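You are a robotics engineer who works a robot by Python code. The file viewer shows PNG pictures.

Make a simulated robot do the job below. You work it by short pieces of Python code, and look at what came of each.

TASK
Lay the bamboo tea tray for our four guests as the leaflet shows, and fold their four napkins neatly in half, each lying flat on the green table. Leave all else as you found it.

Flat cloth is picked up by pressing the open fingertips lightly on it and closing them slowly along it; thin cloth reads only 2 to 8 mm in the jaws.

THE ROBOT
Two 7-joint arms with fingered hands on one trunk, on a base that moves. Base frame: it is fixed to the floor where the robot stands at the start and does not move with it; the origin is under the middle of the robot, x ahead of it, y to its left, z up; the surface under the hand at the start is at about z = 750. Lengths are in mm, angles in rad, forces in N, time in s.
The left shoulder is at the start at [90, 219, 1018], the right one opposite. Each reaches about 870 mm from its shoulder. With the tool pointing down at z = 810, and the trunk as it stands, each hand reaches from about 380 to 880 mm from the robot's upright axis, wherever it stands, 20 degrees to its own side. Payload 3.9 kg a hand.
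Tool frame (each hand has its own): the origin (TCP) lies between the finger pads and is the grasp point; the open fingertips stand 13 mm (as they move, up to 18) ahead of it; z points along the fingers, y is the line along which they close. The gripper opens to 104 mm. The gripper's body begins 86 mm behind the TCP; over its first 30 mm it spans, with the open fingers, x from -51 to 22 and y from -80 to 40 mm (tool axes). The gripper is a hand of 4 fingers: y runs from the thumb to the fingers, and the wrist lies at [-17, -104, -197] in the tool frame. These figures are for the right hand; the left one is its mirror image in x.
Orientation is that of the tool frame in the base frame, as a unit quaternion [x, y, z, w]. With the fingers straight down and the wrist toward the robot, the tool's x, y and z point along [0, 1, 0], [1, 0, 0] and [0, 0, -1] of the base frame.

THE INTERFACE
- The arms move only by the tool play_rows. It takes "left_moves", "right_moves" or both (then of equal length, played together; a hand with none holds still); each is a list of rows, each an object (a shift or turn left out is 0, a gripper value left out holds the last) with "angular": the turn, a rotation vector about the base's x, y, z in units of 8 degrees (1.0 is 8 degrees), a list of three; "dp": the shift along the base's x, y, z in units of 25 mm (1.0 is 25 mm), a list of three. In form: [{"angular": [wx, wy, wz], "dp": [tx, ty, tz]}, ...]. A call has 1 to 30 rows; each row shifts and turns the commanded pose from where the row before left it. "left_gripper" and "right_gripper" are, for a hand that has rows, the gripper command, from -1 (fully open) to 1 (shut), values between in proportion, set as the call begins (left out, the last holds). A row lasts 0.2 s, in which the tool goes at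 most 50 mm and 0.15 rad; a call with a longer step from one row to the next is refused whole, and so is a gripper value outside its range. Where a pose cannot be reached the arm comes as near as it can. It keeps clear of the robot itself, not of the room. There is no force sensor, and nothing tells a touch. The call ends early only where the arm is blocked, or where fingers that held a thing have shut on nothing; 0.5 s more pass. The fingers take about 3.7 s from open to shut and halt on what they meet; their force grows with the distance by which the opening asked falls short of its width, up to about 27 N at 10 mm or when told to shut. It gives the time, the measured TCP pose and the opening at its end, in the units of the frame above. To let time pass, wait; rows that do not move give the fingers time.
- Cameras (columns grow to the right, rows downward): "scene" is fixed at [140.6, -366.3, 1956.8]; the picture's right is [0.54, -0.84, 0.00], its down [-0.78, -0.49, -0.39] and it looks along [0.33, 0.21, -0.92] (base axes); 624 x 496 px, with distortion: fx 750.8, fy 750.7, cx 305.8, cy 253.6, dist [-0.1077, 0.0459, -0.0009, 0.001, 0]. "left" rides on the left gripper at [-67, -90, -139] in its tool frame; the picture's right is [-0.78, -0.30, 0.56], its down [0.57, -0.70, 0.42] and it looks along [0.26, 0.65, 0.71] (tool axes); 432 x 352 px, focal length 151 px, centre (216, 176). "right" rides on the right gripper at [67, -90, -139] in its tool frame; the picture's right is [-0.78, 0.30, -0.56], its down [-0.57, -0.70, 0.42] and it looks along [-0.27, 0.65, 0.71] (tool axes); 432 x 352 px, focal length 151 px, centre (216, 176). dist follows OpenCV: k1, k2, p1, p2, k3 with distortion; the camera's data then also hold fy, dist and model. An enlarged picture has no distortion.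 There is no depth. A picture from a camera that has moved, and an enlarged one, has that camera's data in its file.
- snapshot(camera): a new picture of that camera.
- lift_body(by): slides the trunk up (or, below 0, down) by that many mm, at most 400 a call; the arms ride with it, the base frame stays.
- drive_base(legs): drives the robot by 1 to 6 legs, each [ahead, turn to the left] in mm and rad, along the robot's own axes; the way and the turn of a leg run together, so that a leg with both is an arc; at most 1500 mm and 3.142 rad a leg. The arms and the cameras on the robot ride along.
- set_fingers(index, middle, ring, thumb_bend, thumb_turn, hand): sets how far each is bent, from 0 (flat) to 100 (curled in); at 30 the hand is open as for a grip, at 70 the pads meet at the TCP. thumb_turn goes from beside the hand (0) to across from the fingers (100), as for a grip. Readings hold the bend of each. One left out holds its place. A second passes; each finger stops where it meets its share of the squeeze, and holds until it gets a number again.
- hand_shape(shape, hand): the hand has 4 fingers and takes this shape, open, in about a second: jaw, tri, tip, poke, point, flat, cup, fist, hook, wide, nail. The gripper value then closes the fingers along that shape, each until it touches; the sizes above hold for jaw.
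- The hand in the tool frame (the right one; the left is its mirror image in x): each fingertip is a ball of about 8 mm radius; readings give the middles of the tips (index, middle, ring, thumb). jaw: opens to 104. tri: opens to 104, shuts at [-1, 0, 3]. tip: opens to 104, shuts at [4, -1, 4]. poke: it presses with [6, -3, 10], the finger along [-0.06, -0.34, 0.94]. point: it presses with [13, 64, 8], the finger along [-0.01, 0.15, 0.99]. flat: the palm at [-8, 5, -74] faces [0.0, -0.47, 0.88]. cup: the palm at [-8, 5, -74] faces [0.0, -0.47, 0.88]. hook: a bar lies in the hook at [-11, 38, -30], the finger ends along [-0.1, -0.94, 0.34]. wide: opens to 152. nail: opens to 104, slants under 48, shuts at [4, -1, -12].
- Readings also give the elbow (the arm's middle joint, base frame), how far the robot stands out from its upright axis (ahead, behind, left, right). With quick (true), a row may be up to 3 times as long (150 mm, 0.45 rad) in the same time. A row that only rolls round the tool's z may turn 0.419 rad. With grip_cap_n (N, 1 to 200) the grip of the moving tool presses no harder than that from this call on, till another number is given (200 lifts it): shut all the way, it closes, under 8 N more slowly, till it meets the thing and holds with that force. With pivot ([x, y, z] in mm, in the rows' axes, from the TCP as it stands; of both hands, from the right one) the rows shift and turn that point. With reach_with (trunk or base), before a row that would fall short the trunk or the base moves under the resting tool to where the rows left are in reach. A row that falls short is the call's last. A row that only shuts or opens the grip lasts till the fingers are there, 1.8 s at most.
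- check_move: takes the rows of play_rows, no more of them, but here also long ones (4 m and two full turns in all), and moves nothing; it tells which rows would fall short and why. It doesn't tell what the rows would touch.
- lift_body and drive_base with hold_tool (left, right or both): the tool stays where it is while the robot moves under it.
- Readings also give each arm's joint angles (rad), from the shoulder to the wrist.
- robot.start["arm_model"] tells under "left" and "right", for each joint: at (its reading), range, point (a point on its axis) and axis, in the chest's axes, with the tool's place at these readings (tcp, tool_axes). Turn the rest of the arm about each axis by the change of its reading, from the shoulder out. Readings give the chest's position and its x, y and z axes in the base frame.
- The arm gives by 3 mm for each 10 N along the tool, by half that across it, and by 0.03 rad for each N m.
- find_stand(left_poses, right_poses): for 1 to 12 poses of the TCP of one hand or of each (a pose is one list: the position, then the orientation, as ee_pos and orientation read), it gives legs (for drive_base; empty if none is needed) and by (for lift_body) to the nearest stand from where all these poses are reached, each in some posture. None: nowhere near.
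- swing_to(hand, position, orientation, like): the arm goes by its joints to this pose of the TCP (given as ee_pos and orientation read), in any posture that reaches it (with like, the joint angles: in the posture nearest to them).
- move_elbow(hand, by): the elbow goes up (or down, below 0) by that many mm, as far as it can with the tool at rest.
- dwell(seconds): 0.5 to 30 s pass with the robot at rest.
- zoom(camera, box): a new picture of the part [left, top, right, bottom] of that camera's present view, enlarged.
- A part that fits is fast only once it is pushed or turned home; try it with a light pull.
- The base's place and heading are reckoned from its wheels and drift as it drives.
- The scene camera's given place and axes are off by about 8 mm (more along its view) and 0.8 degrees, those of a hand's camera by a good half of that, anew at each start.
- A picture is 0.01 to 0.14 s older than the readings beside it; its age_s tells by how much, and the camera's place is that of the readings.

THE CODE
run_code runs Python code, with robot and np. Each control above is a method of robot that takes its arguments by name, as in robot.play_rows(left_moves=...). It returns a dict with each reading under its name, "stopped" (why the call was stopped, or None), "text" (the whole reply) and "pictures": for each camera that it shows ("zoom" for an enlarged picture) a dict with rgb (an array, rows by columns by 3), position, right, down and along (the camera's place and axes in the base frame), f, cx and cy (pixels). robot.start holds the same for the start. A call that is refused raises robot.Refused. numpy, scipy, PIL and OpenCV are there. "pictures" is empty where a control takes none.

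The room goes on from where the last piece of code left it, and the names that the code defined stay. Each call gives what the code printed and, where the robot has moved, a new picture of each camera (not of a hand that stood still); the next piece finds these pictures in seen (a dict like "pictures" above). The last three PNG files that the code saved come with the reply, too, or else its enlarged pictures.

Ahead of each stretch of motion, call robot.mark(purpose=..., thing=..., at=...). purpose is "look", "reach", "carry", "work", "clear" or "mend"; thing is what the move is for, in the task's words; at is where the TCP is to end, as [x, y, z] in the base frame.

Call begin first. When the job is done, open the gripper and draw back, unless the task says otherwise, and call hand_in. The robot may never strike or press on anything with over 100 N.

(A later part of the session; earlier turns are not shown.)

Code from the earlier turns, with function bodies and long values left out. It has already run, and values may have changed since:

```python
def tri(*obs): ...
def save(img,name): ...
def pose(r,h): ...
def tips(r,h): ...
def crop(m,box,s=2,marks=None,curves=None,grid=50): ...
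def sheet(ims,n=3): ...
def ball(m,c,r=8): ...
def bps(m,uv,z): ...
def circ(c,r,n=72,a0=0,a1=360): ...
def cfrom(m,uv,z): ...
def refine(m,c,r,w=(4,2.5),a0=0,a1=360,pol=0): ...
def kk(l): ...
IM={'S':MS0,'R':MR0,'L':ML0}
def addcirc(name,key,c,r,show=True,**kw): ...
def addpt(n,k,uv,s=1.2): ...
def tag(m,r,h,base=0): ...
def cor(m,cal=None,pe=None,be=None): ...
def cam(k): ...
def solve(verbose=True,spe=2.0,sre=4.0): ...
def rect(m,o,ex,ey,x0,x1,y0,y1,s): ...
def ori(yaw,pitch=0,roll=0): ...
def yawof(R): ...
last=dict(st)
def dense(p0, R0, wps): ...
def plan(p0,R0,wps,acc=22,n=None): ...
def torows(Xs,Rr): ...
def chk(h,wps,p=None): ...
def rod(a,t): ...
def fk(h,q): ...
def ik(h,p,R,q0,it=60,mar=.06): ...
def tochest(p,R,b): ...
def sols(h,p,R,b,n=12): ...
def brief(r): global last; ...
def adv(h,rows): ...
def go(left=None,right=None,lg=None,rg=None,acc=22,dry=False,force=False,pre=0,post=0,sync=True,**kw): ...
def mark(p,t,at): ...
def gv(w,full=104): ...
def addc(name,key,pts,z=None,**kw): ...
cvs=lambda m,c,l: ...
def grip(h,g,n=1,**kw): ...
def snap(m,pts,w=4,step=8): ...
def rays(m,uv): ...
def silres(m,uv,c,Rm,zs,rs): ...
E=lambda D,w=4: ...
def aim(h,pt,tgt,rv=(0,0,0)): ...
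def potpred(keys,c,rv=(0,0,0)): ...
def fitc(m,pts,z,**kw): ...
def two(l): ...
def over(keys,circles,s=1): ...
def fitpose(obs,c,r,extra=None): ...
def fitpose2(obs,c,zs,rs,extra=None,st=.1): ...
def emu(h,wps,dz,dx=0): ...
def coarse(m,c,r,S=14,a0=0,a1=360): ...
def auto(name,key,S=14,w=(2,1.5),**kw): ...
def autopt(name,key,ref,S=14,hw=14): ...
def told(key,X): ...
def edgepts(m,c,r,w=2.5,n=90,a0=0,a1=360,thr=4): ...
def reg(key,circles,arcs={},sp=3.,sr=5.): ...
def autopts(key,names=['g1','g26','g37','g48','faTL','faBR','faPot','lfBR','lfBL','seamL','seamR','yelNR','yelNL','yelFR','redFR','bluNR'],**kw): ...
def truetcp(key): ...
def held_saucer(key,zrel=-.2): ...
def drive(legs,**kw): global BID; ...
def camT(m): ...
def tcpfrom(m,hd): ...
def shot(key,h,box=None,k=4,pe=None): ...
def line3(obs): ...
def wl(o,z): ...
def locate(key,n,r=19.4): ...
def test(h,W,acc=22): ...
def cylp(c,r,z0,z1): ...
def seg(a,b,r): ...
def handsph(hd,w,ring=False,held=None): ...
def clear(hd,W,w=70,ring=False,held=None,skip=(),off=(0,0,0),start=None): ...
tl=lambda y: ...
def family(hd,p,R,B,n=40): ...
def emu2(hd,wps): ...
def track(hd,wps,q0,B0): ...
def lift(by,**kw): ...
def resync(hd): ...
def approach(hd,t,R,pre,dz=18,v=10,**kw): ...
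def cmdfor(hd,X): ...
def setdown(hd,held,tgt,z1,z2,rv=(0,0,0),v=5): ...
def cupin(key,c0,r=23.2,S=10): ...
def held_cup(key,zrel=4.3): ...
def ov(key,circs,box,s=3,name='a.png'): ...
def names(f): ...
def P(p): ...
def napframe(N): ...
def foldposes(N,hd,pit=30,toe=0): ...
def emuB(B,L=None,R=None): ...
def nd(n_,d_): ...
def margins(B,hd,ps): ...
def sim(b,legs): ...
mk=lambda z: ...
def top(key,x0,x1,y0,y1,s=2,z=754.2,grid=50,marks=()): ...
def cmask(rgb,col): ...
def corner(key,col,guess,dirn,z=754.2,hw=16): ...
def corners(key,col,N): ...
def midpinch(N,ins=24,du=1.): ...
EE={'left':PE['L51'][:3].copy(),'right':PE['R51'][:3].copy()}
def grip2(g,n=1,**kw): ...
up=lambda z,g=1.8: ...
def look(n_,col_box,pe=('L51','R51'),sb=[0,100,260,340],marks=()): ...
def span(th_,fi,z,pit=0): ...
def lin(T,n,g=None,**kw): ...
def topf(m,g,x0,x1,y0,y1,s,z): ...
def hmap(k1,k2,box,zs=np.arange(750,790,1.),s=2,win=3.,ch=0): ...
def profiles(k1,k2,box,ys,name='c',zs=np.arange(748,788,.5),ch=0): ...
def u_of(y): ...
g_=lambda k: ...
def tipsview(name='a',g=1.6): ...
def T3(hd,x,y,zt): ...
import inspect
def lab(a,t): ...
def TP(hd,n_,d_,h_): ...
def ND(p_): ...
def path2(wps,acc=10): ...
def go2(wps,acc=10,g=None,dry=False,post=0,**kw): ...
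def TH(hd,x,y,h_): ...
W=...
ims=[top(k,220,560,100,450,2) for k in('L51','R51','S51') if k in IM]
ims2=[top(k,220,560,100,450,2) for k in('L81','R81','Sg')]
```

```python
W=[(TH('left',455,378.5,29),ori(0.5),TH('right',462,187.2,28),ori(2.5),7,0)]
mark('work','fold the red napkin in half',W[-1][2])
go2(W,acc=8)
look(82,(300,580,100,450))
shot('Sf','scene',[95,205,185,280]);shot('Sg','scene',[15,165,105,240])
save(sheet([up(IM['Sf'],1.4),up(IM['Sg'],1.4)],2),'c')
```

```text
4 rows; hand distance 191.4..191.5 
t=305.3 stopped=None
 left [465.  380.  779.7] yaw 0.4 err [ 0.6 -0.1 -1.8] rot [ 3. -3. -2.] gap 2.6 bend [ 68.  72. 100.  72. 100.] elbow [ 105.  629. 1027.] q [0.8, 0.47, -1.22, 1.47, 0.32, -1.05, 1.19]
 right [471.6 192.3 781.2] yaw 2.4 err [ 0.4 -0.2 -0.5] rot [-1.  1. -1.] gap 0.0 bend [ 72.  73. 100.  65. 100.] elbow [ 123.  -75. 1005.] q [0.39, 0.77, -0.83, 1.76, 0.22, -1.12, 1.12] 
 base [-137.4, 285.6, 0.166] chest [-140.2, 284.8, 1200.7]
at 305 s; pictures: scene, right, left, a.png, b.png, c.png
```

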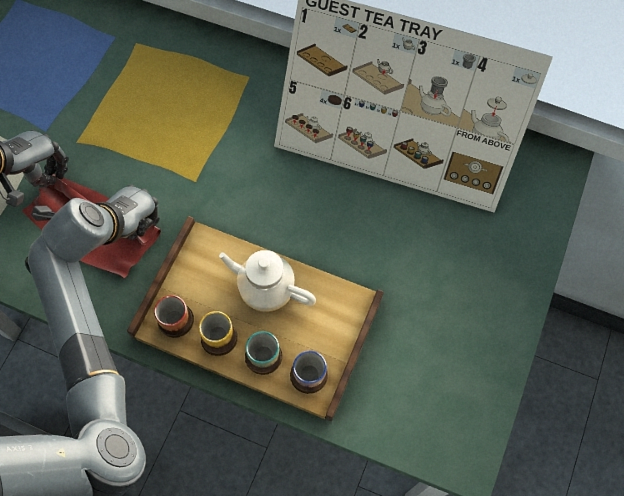

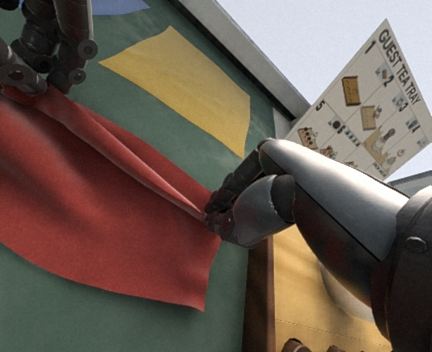

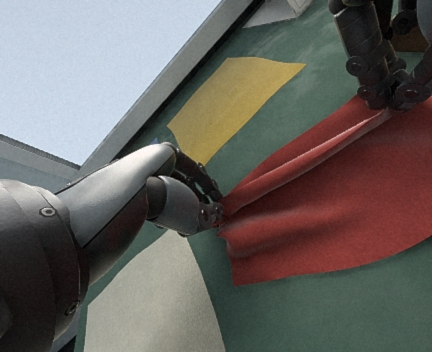

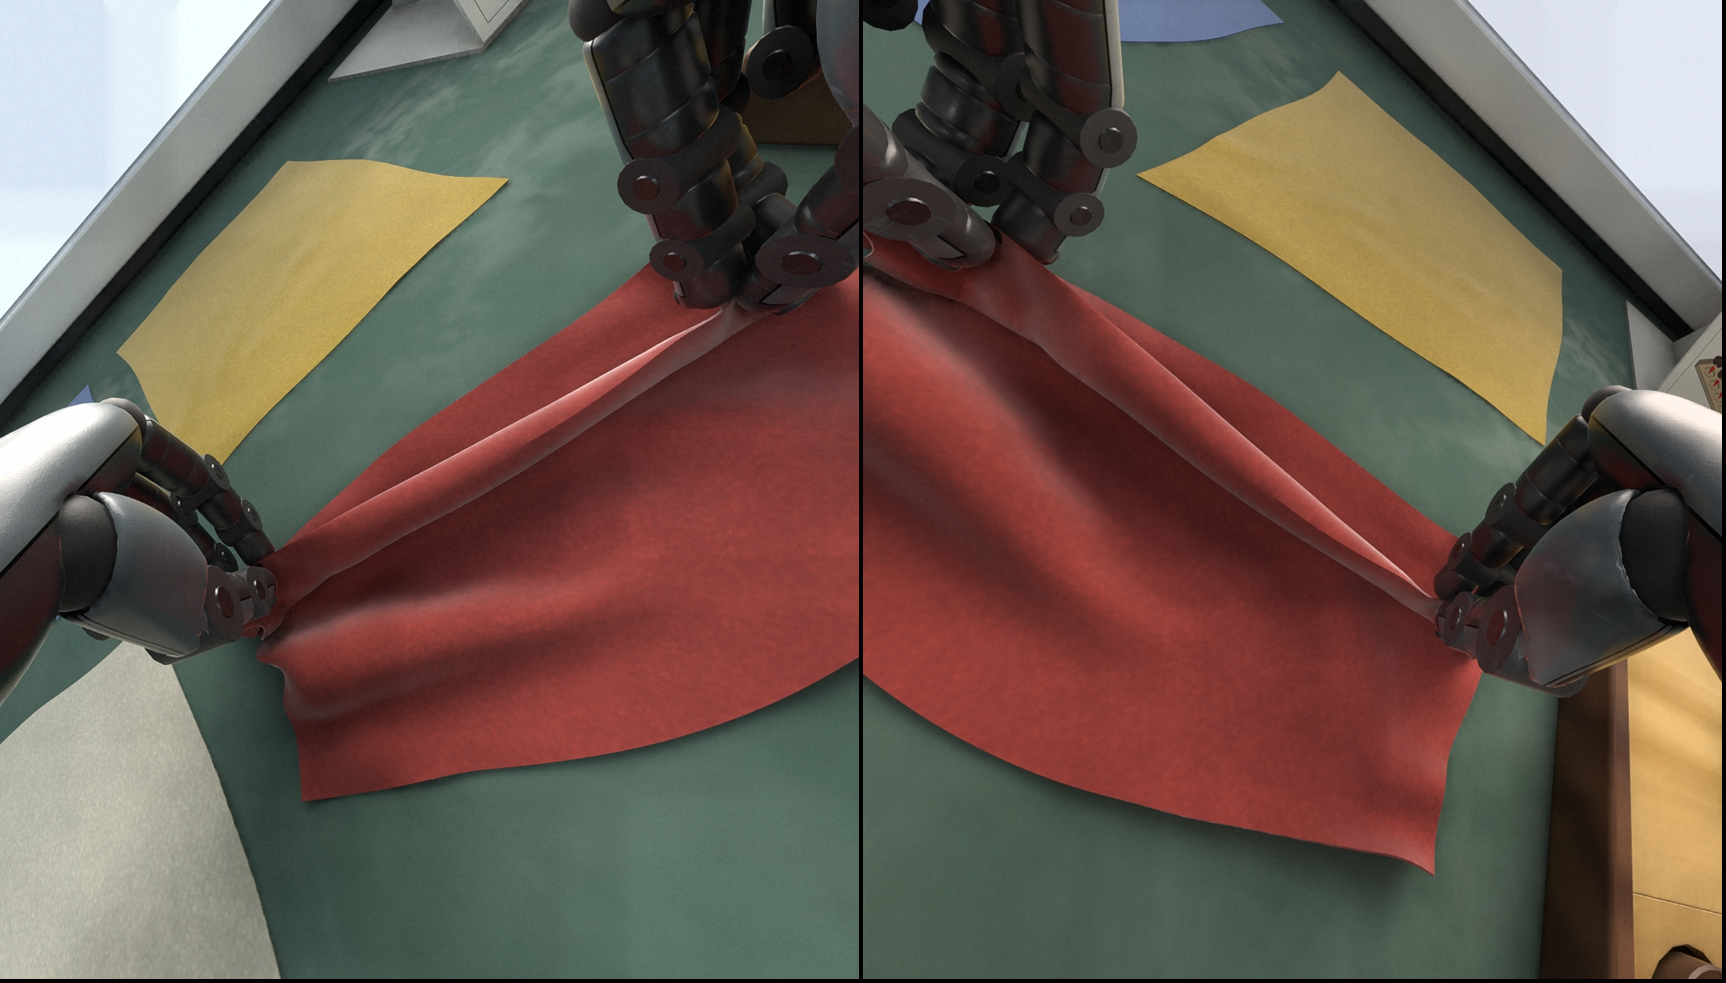

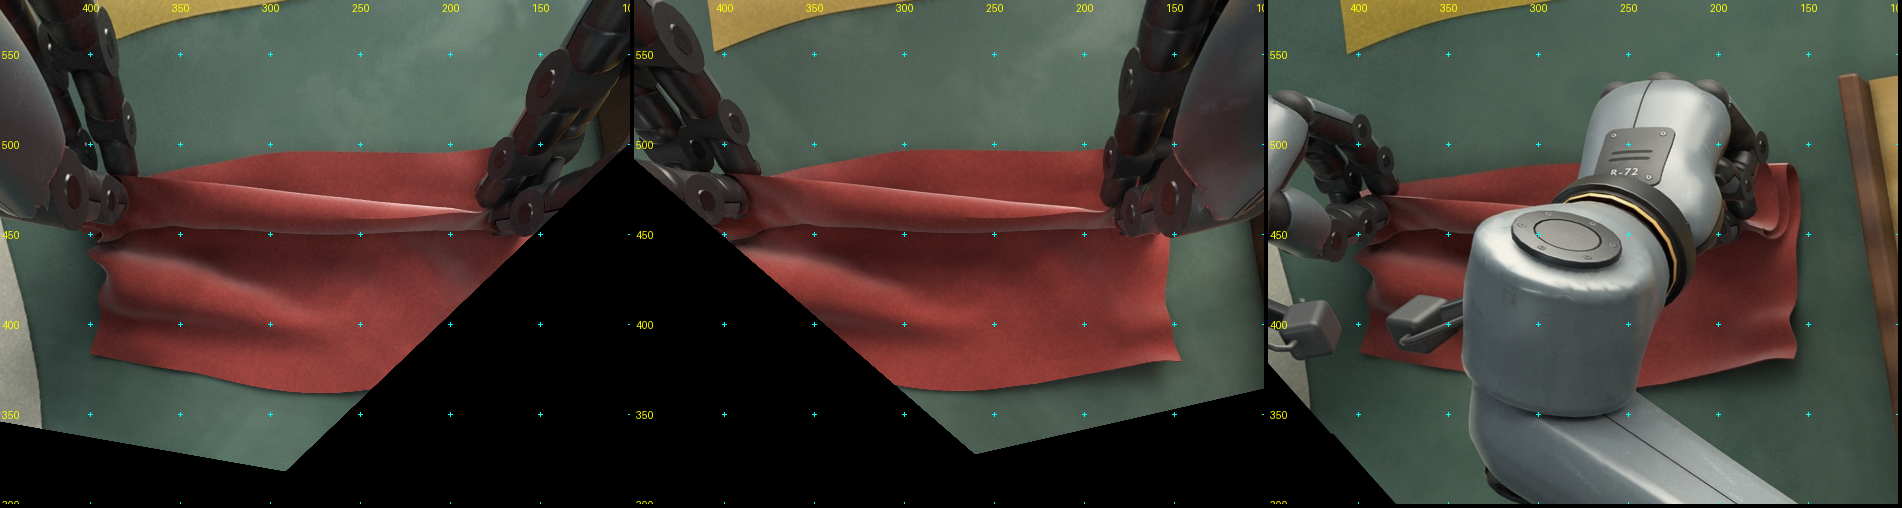

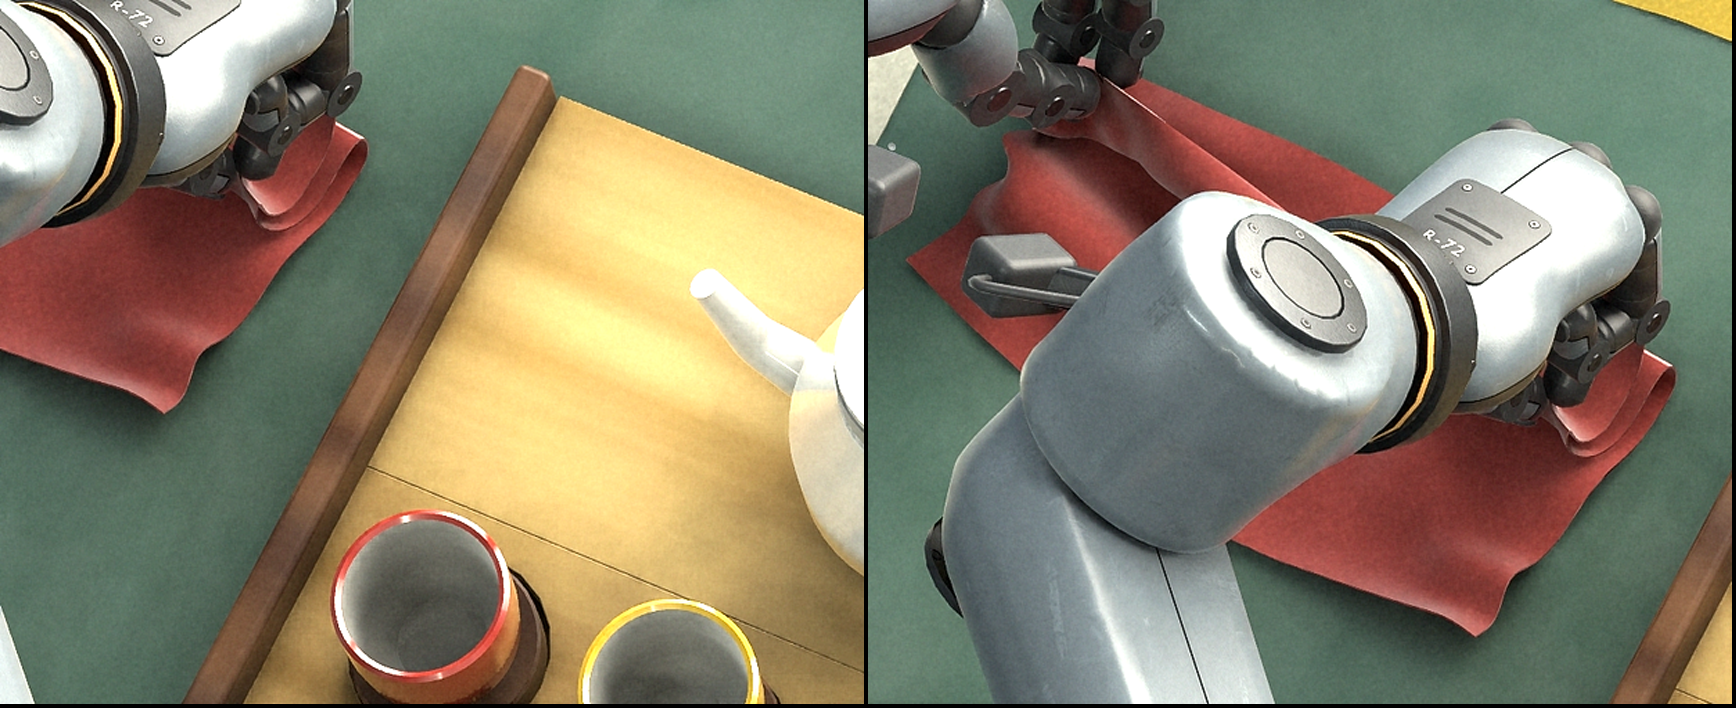

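```python
mark('clear','red napkin',TH('right',450,187,62))
def safe(f,*a,**k):
    try: return f(*a,**k)
    except RuntimeError as e:
        if str(e)!='stopped': raise
        resync('left');resync('right');print('resynced')
safe(lin,{'left':(TH('left',448,378.5,31),None),'right':(TH('right',455,187.2,30),None)},4,g=gv(24))
W=[(TH('left',444,378,48),ori(0.5,2),TH('right',451,187,48),ori(2.5,2),14,6),(TH('left',436,376,66),ori(0.5,10),TH('right',440,188,66),ori(2.5,10),14,0)]
safe(go2,W,acc=10)
look(83,(300,580,100,450))
```

```text
t=306.6 stopped=None
 left [458.1 379.9 782. ] yaw 0.4 err [ 0.7 -0.2 -1.5] rot [ 0. -3. -2.] gap 25.6 bend [ 61.  61.  95.  60. 100.] elbow [ 101.  634. 1026.] q [0.79, 0.48, -1.22, 1.51, 0.3, -1.07, 1.2]
 right [464.2 192.1 783.3] yaw 2.4 err [-0.  -0.4 -0.4] rot [-1.  1. -1.] gap 24.9 bend [ 61.  61.  95.  60. 100.] elbow [ 119.  -78. 1005.] q [0.38, 0.78, -0.83, 1.79, 0.21, -1.13, 1.13] 
 base [-137.4, 285.6, 0.166] chest [-140.3, 284.8, 1200.7]
left [[-9.4, 19.3, 3.2], [11.0, 20.0, 2.9], [29.2, -7.2, -54.1], [-0.8, -20.8, 3.5]]
right [[9.4, 20.1, 4.1], [-11.4, 19.6, 4.1], [-29.7, -7.4, -53.9], [0.4, -20.8, 2.7]]
5 rows; hand distance 188.0..191.4 
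t=307.9 stopped=None
 left [445.9 377.6 816.3] yaw 0.4 err [ 0.5  0.  -2.2] rot [ 2. -4. -1.] gap 25.6 bend [ 61.  61.  95.  60. 100.] elbow [  80.  654. 1018.] q [0.71, 0.55, -1.21, 1.68, 0.06, -1.09, 1.31]
 right [448.9 193.7 819.7] yaw 2.4 err [-0.3  0.4 -0. ] rot [ 2.  2. -1.] gap 24.9 bend [ 61.  61.  95.  60. 100.] elbow [  91.  -97. 1002.] q [0.27, 0.82, -0.81, 1.95, -0.02, -1.12, 1.24] 
 base [-137.4, 285.6, 0.166] chest [-140.4, 284.8, 1200.7]
at 308 s; pictures: scene, right, left, a.png, b.png
```

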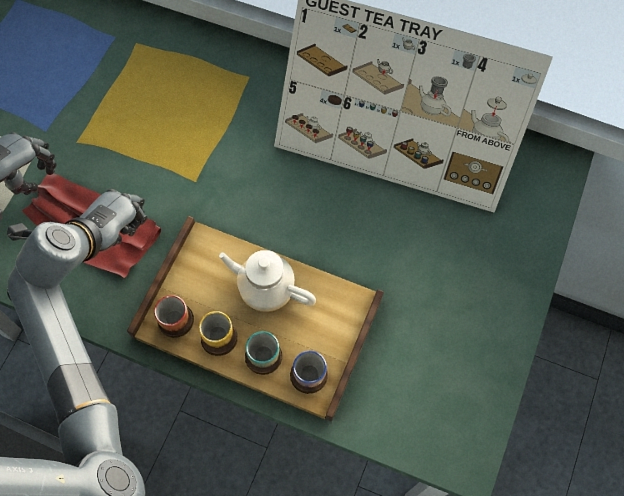

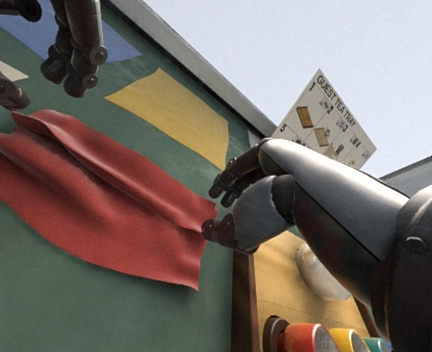

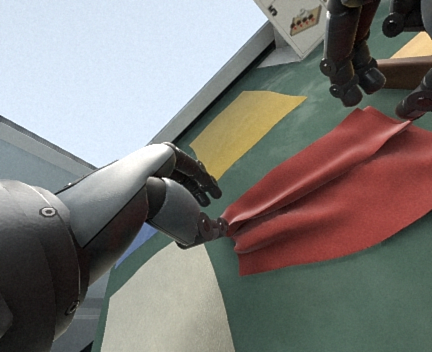

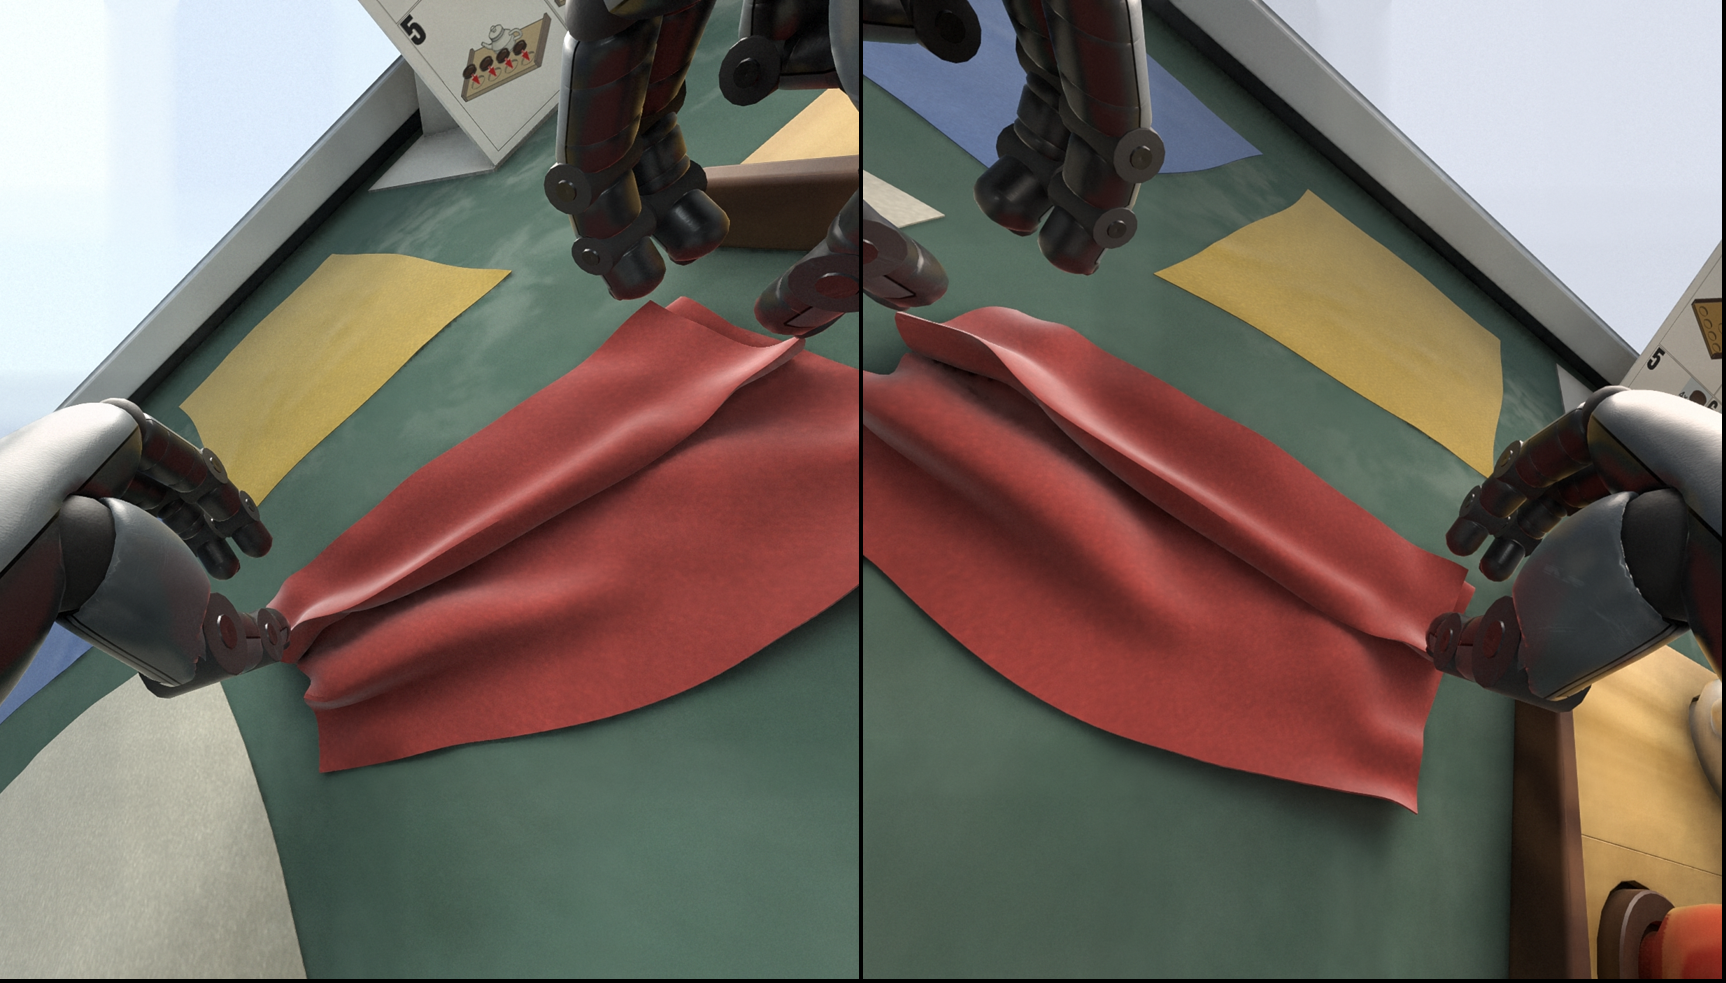

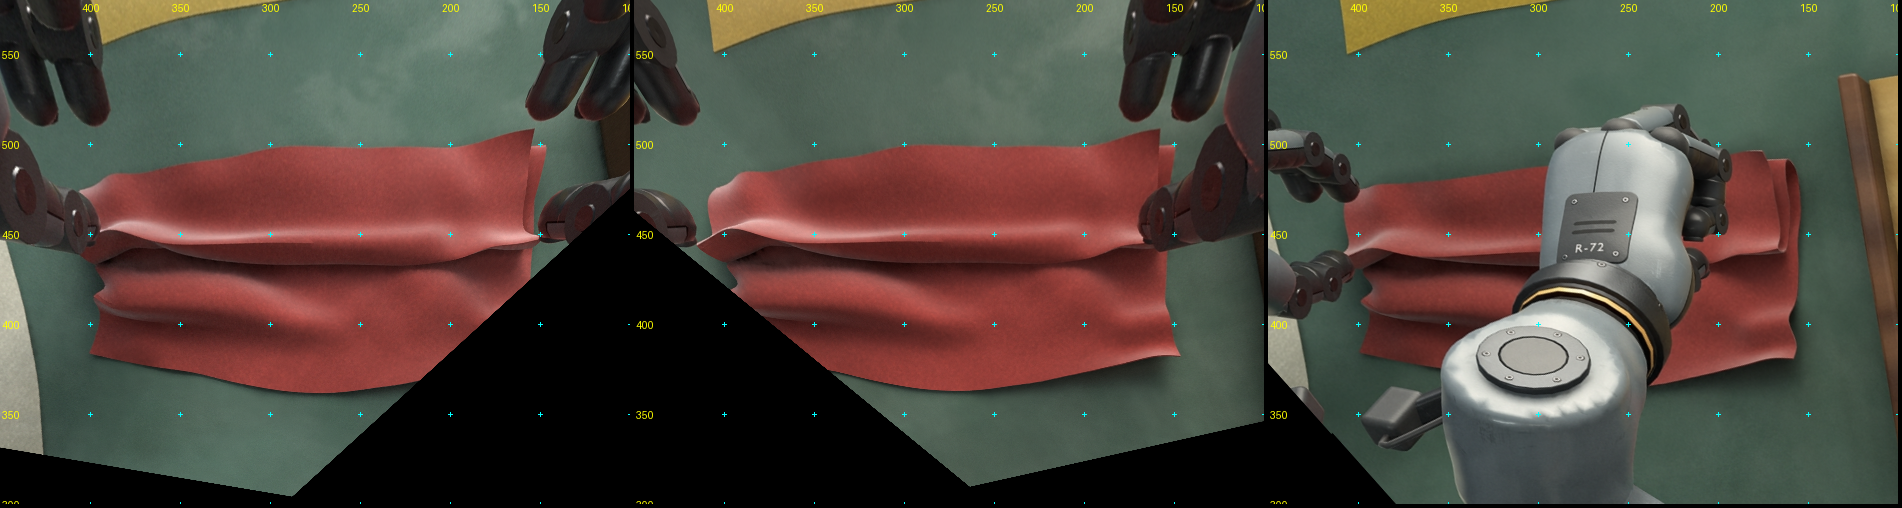

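```python
profiles('L83','R83',(370,520,150,410),[380,350,310,270,230,190],name='a',zs=np.arange(748,795,.5))
shot('Sf','scene',[95,205,185,280]);shot('Sg','scene',[15,165,105,240])
shot('Lf','left',[330,85,432,170],pe='L51');shot('Rf','right',[0,85,100,170],pe='R51')
save(sheet([up(IM['Sf'],1.4),up(IM['Sg'],1.4),up(IM['Lf'],1.4),up(IM['Rf'],1.4)],2),'b')
```

```text
at 308 s; pictures: a.png, b.png
```

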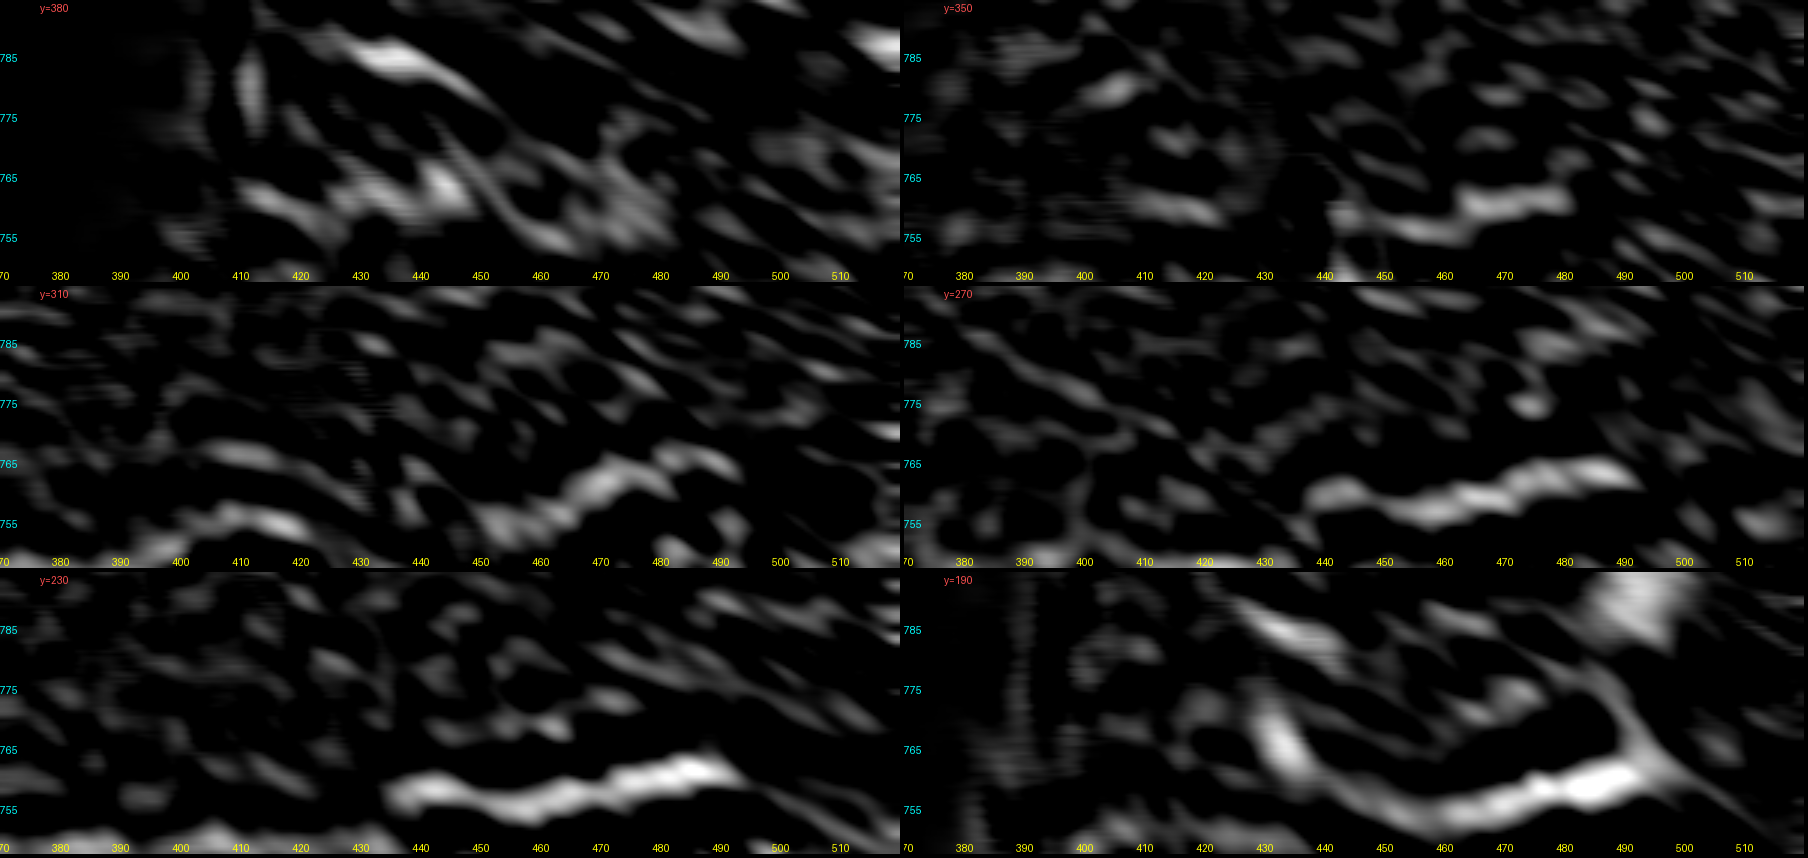

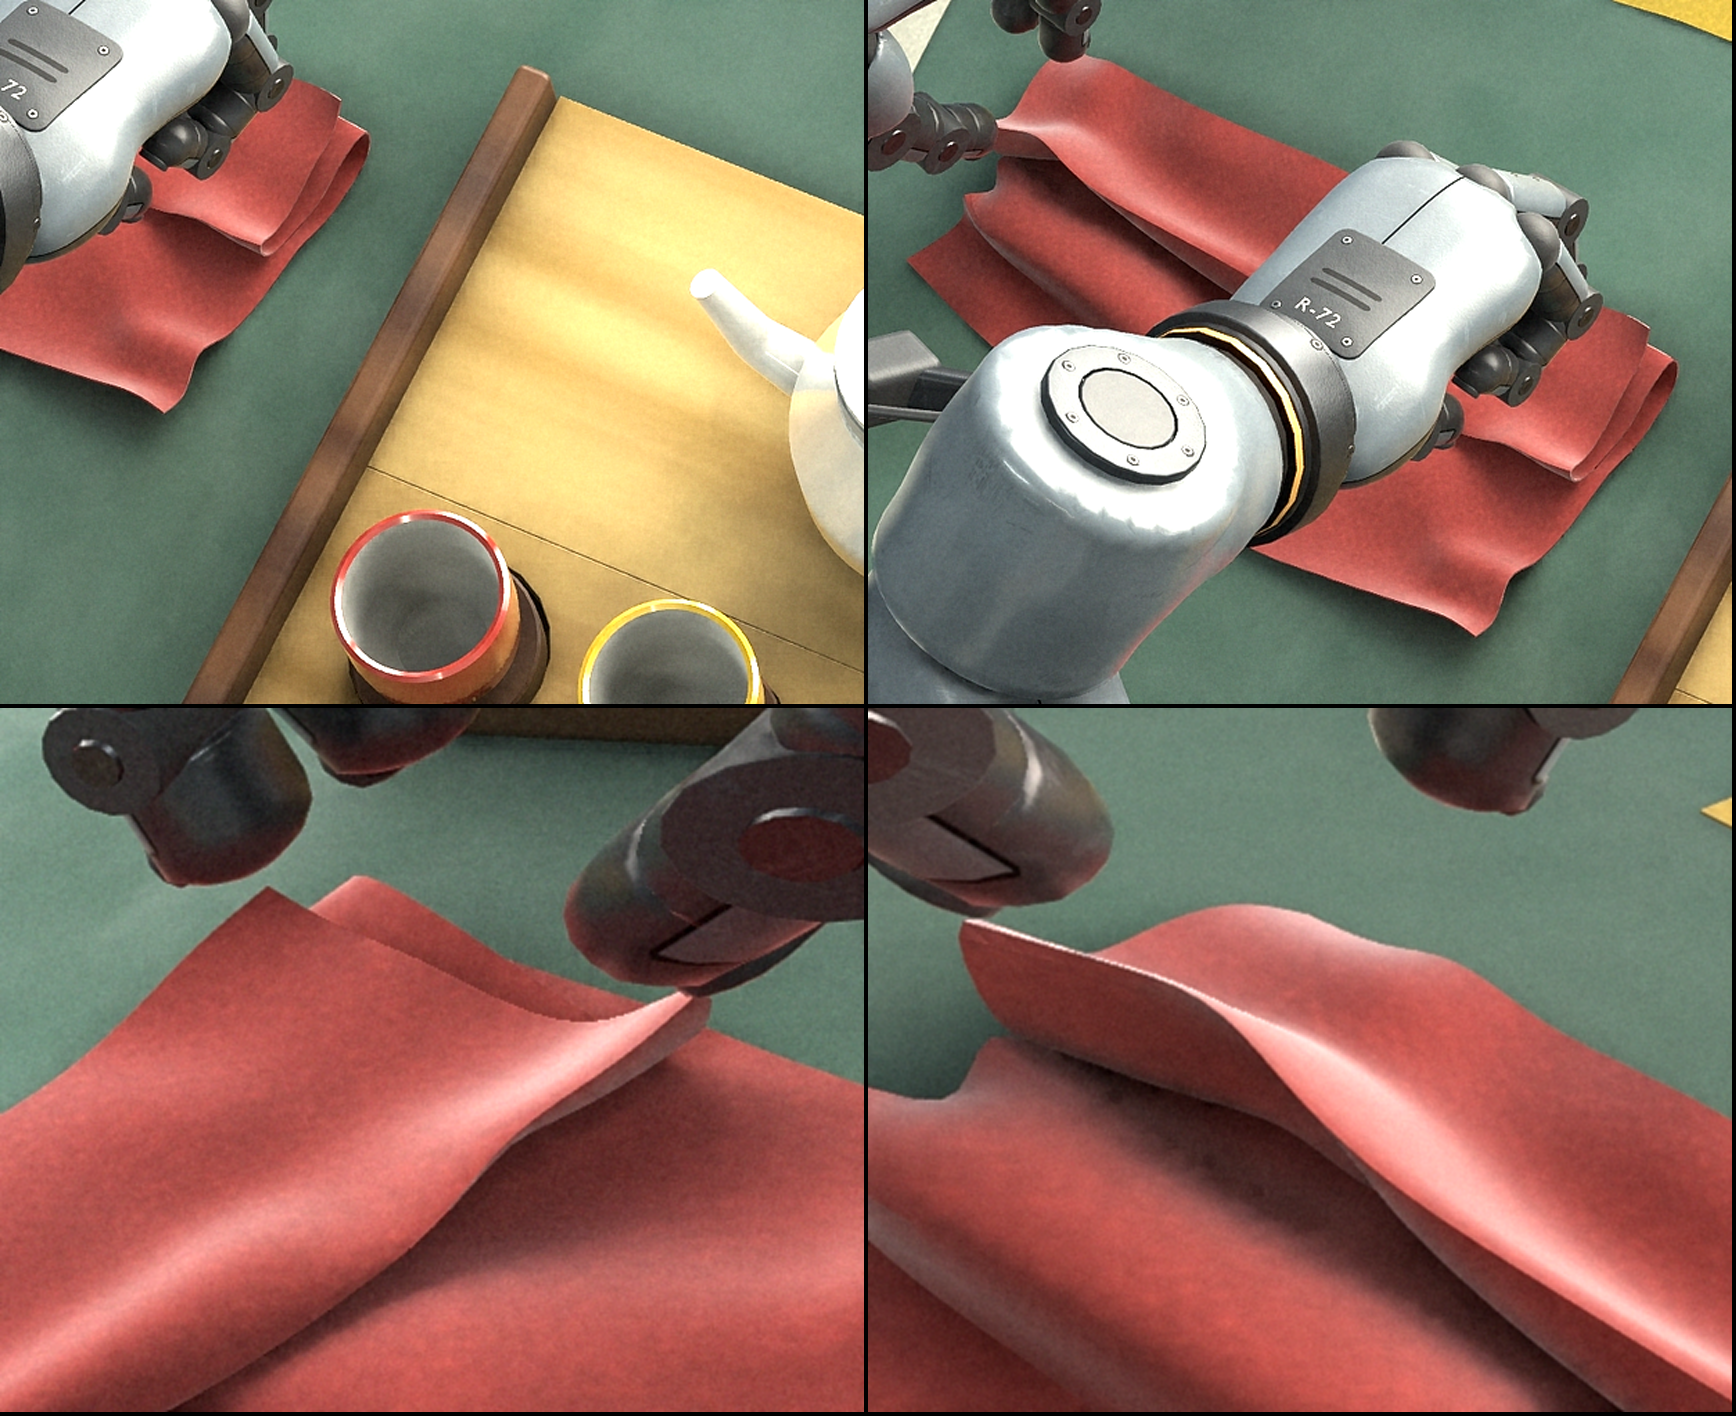

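```python
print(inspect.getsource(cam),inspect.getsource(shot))
def px(key,u,v,ox=0,oy=0):
    m=IM[key]['rgb'];return ((u-ox+.5)*m.shape[1]/864-.5,(v-oy+.5)*m.shape[0]/704-.5)
print('corner',tri((cam('Sf'),*px('Sf',342,97)),(cam('Lf'),*px('Lf',269,887,0,708))))
print('corner',tri((cam('R83'),(1469-863)/.7,570/.7),(cam('Lf'),*px('Lf',269,887,0,708)),(cam('Sf'),*px('Sf',342,97))))
print('loop top',tri((cam('Sf'),*px('Sf',360,135)),(cam('Lf'),*px('Lf',360,877,0,708))))
print('hem end',tri((cam('Sf'),*px('Sf',263,246)),(cam('Lf'),*px('Lf',692,992,0,708))))
print('hem end L',tri((cam('Sg'),*px('Sg',997,121,868,0)),(cam('Rf'),*px('Rf',964,918,868,708))))
print('NR',tri((cam('Sf'),*px('Sf',165,413)),(cam('R83'),(1417-863)/.7,813/.7)))
print('NL',tri((cam('Sg'),*px('Sg',908,261,868,0)),(cam('L83'),500+321/.7,772/.7)))
```

```text
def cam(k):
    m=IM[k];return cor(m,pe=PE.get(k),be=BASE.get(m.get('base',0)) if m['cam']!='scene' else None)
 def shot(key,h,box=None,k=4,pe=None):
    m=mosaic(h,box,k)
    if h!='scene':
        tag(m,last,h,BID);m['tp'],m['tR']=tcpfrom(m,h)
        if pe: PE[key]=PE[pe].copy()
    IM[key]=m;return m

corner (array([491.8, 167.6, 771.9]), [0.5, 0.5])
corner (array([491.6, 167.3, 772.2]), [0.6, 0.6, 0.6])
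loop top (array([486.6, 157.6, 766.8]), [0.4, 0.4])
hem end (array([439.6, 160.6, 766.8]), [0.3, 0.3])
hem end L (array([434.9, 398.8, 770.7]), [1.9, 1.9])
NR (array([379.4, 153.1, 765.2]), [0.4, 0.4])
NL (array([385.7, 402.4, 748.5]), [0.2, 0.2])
at 308 s; pictures: none, as the robot has not moved
```

```python
def tipto(hd,tip,x,y,hb,R_):
    """told TCP so that the ball with tool coords tip has its centre over true (x,y) and its bottom hb over the table"""
    return np.array([x,y,754.2+hb+8])-R_.apply(tip)-EE[hd]+[0,0,(0 if hd=='right' else -0.8)]
Rr=ori(2.5,-12);tm=np.array([-11,60,4.]);
Wr=[(tipto('right',tm,520,170,48,Rr),Rr,9,10),(tipto('right',tm,512,170,12,Rr),Rr,9,5),(tipto('right',tm,503,170,12,Rr),Rr,6,0)]
print([w[0] for w in Wr])
go(right=Wr,dry=True)
mark('reach','red napkin flap',Wr[-1][0])
go(right=Wr,rg=-1,acc=10)
print(last['right_fingertips'])
shot('Sf','scene',[95,205,185,280]);shot('Lf','left',[330,85,432,170],pe='L51')
save(sheet([up(IM['Sf'],1.4),up(IM['Lf'],1.4)],2),'b')
```

```text
[array([470.9, 183.8, 826.1]), array([462.9, 183.8, 790.1]), array([453.9, 183.8, 790.1])]
20 rows: every row is in reach
20 rows
t=312.4 stopped=None
 left [446.2 377.7 816.2] yaw 0.4 err [ 0.8  0.1 -2.3] rot [ 2. -1. -1.] gap 25.6 bend [ 61.  61.  95.  60. 100.] elbow [  80.  654. 1017.] q [0.71, 0.55, -1.21, 1.68, 0.06, -1.09, 1.31]
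 right [454.1 183.5 790.3] yaw 2.4 err [ 0.2 -0.3  0.2] rot [-4.  0. -1.] gap 103.0 bend [31. 30. 95. 30. 97.] elbow [ 138.  -74. 1016.] q [0.45, 0.78, -0.79, 1.77, 0.5, -1.28, 1.0] 
 base [-137.4, 285.6, 0.166] chest [-140.1, 285.1, 1199.9]
[[12.4, 57.5, 2.5], [-11.2, 60.0, 4.2], [-29.7, -7.4, -53.9], [-0.1, -59.4, 1.9]]
at 312 s; pictures: scene, right, b.png
```

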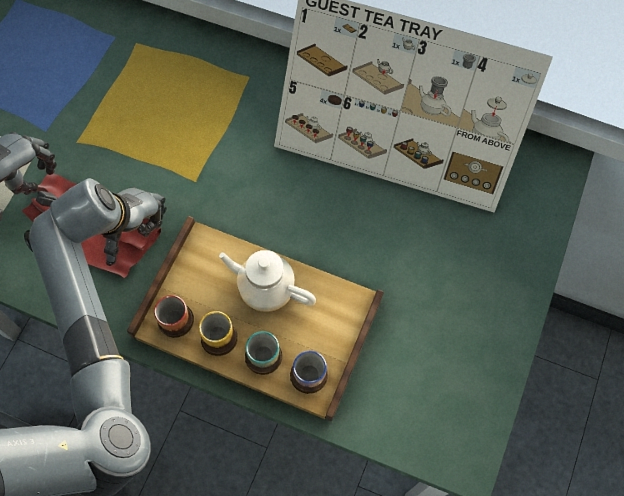

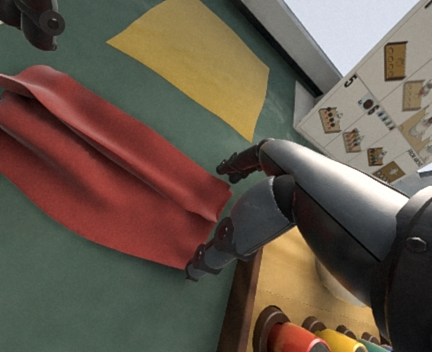

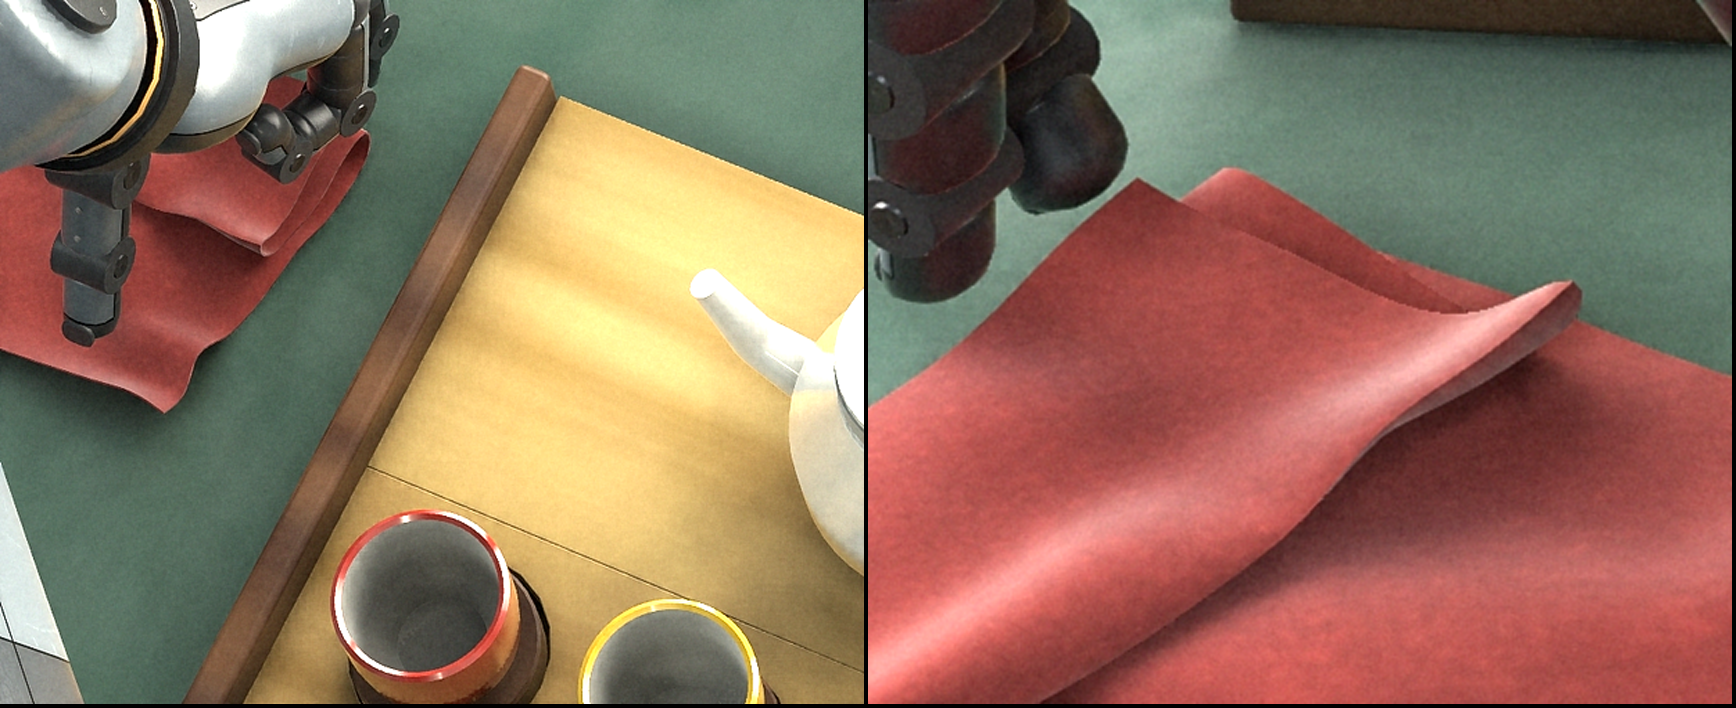

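```python
Wr=[(tipto('right',tm,480,171,12,Rr),Rr,9,5),(tipto('right',tm,462,172,9,Rr),Rr,9,0)]
mark('work','turn the red napkin flap over',Wr[-1][0])
go(right=Wr,acc=10)
shot('Sf','scene',[95,205,185,280]);shot('Lf','left',[300,85,432,190],pe='L51');shot('Rf','right',[90,100,270,246],pe='R51')
save(sheet([up(IM['Sf'],1.4),up(IM['Lf'],1.4),up(IM['Rf'],1.8)],2),'b')
```

```text
5 rows
t=313.8 stopped=None
 left [446.2 377.7 816.2] yaw 0.4 err [ 0.8  0.1 -2.3] rot [ 2. -1. -1.] gap 25.6 bend [ 61.  61.  95.  60. 100.] elbow [  80.  654. 1017.] q [0.71, 0.55, -1.21, 1.68, 0.06, -1.09, 1.31]
 right [411.9 185.4 787.2] yaw 2.4 err [-1.  -0.4  0.1] rot [-4.  0. -1.] gap 103.0 bend [31. 30. 95. 30. 97.] elbow [ 116.  -92. 1014.] q [0.36, 0.83, -0.81, 1.92, 0.44, -1.31, 1.08] 
 base [-137.4, 285.6, 0.166] chest [-140.1, 285.1, 1199.8]
at 314 s; pictures: scene, right, b.png
```

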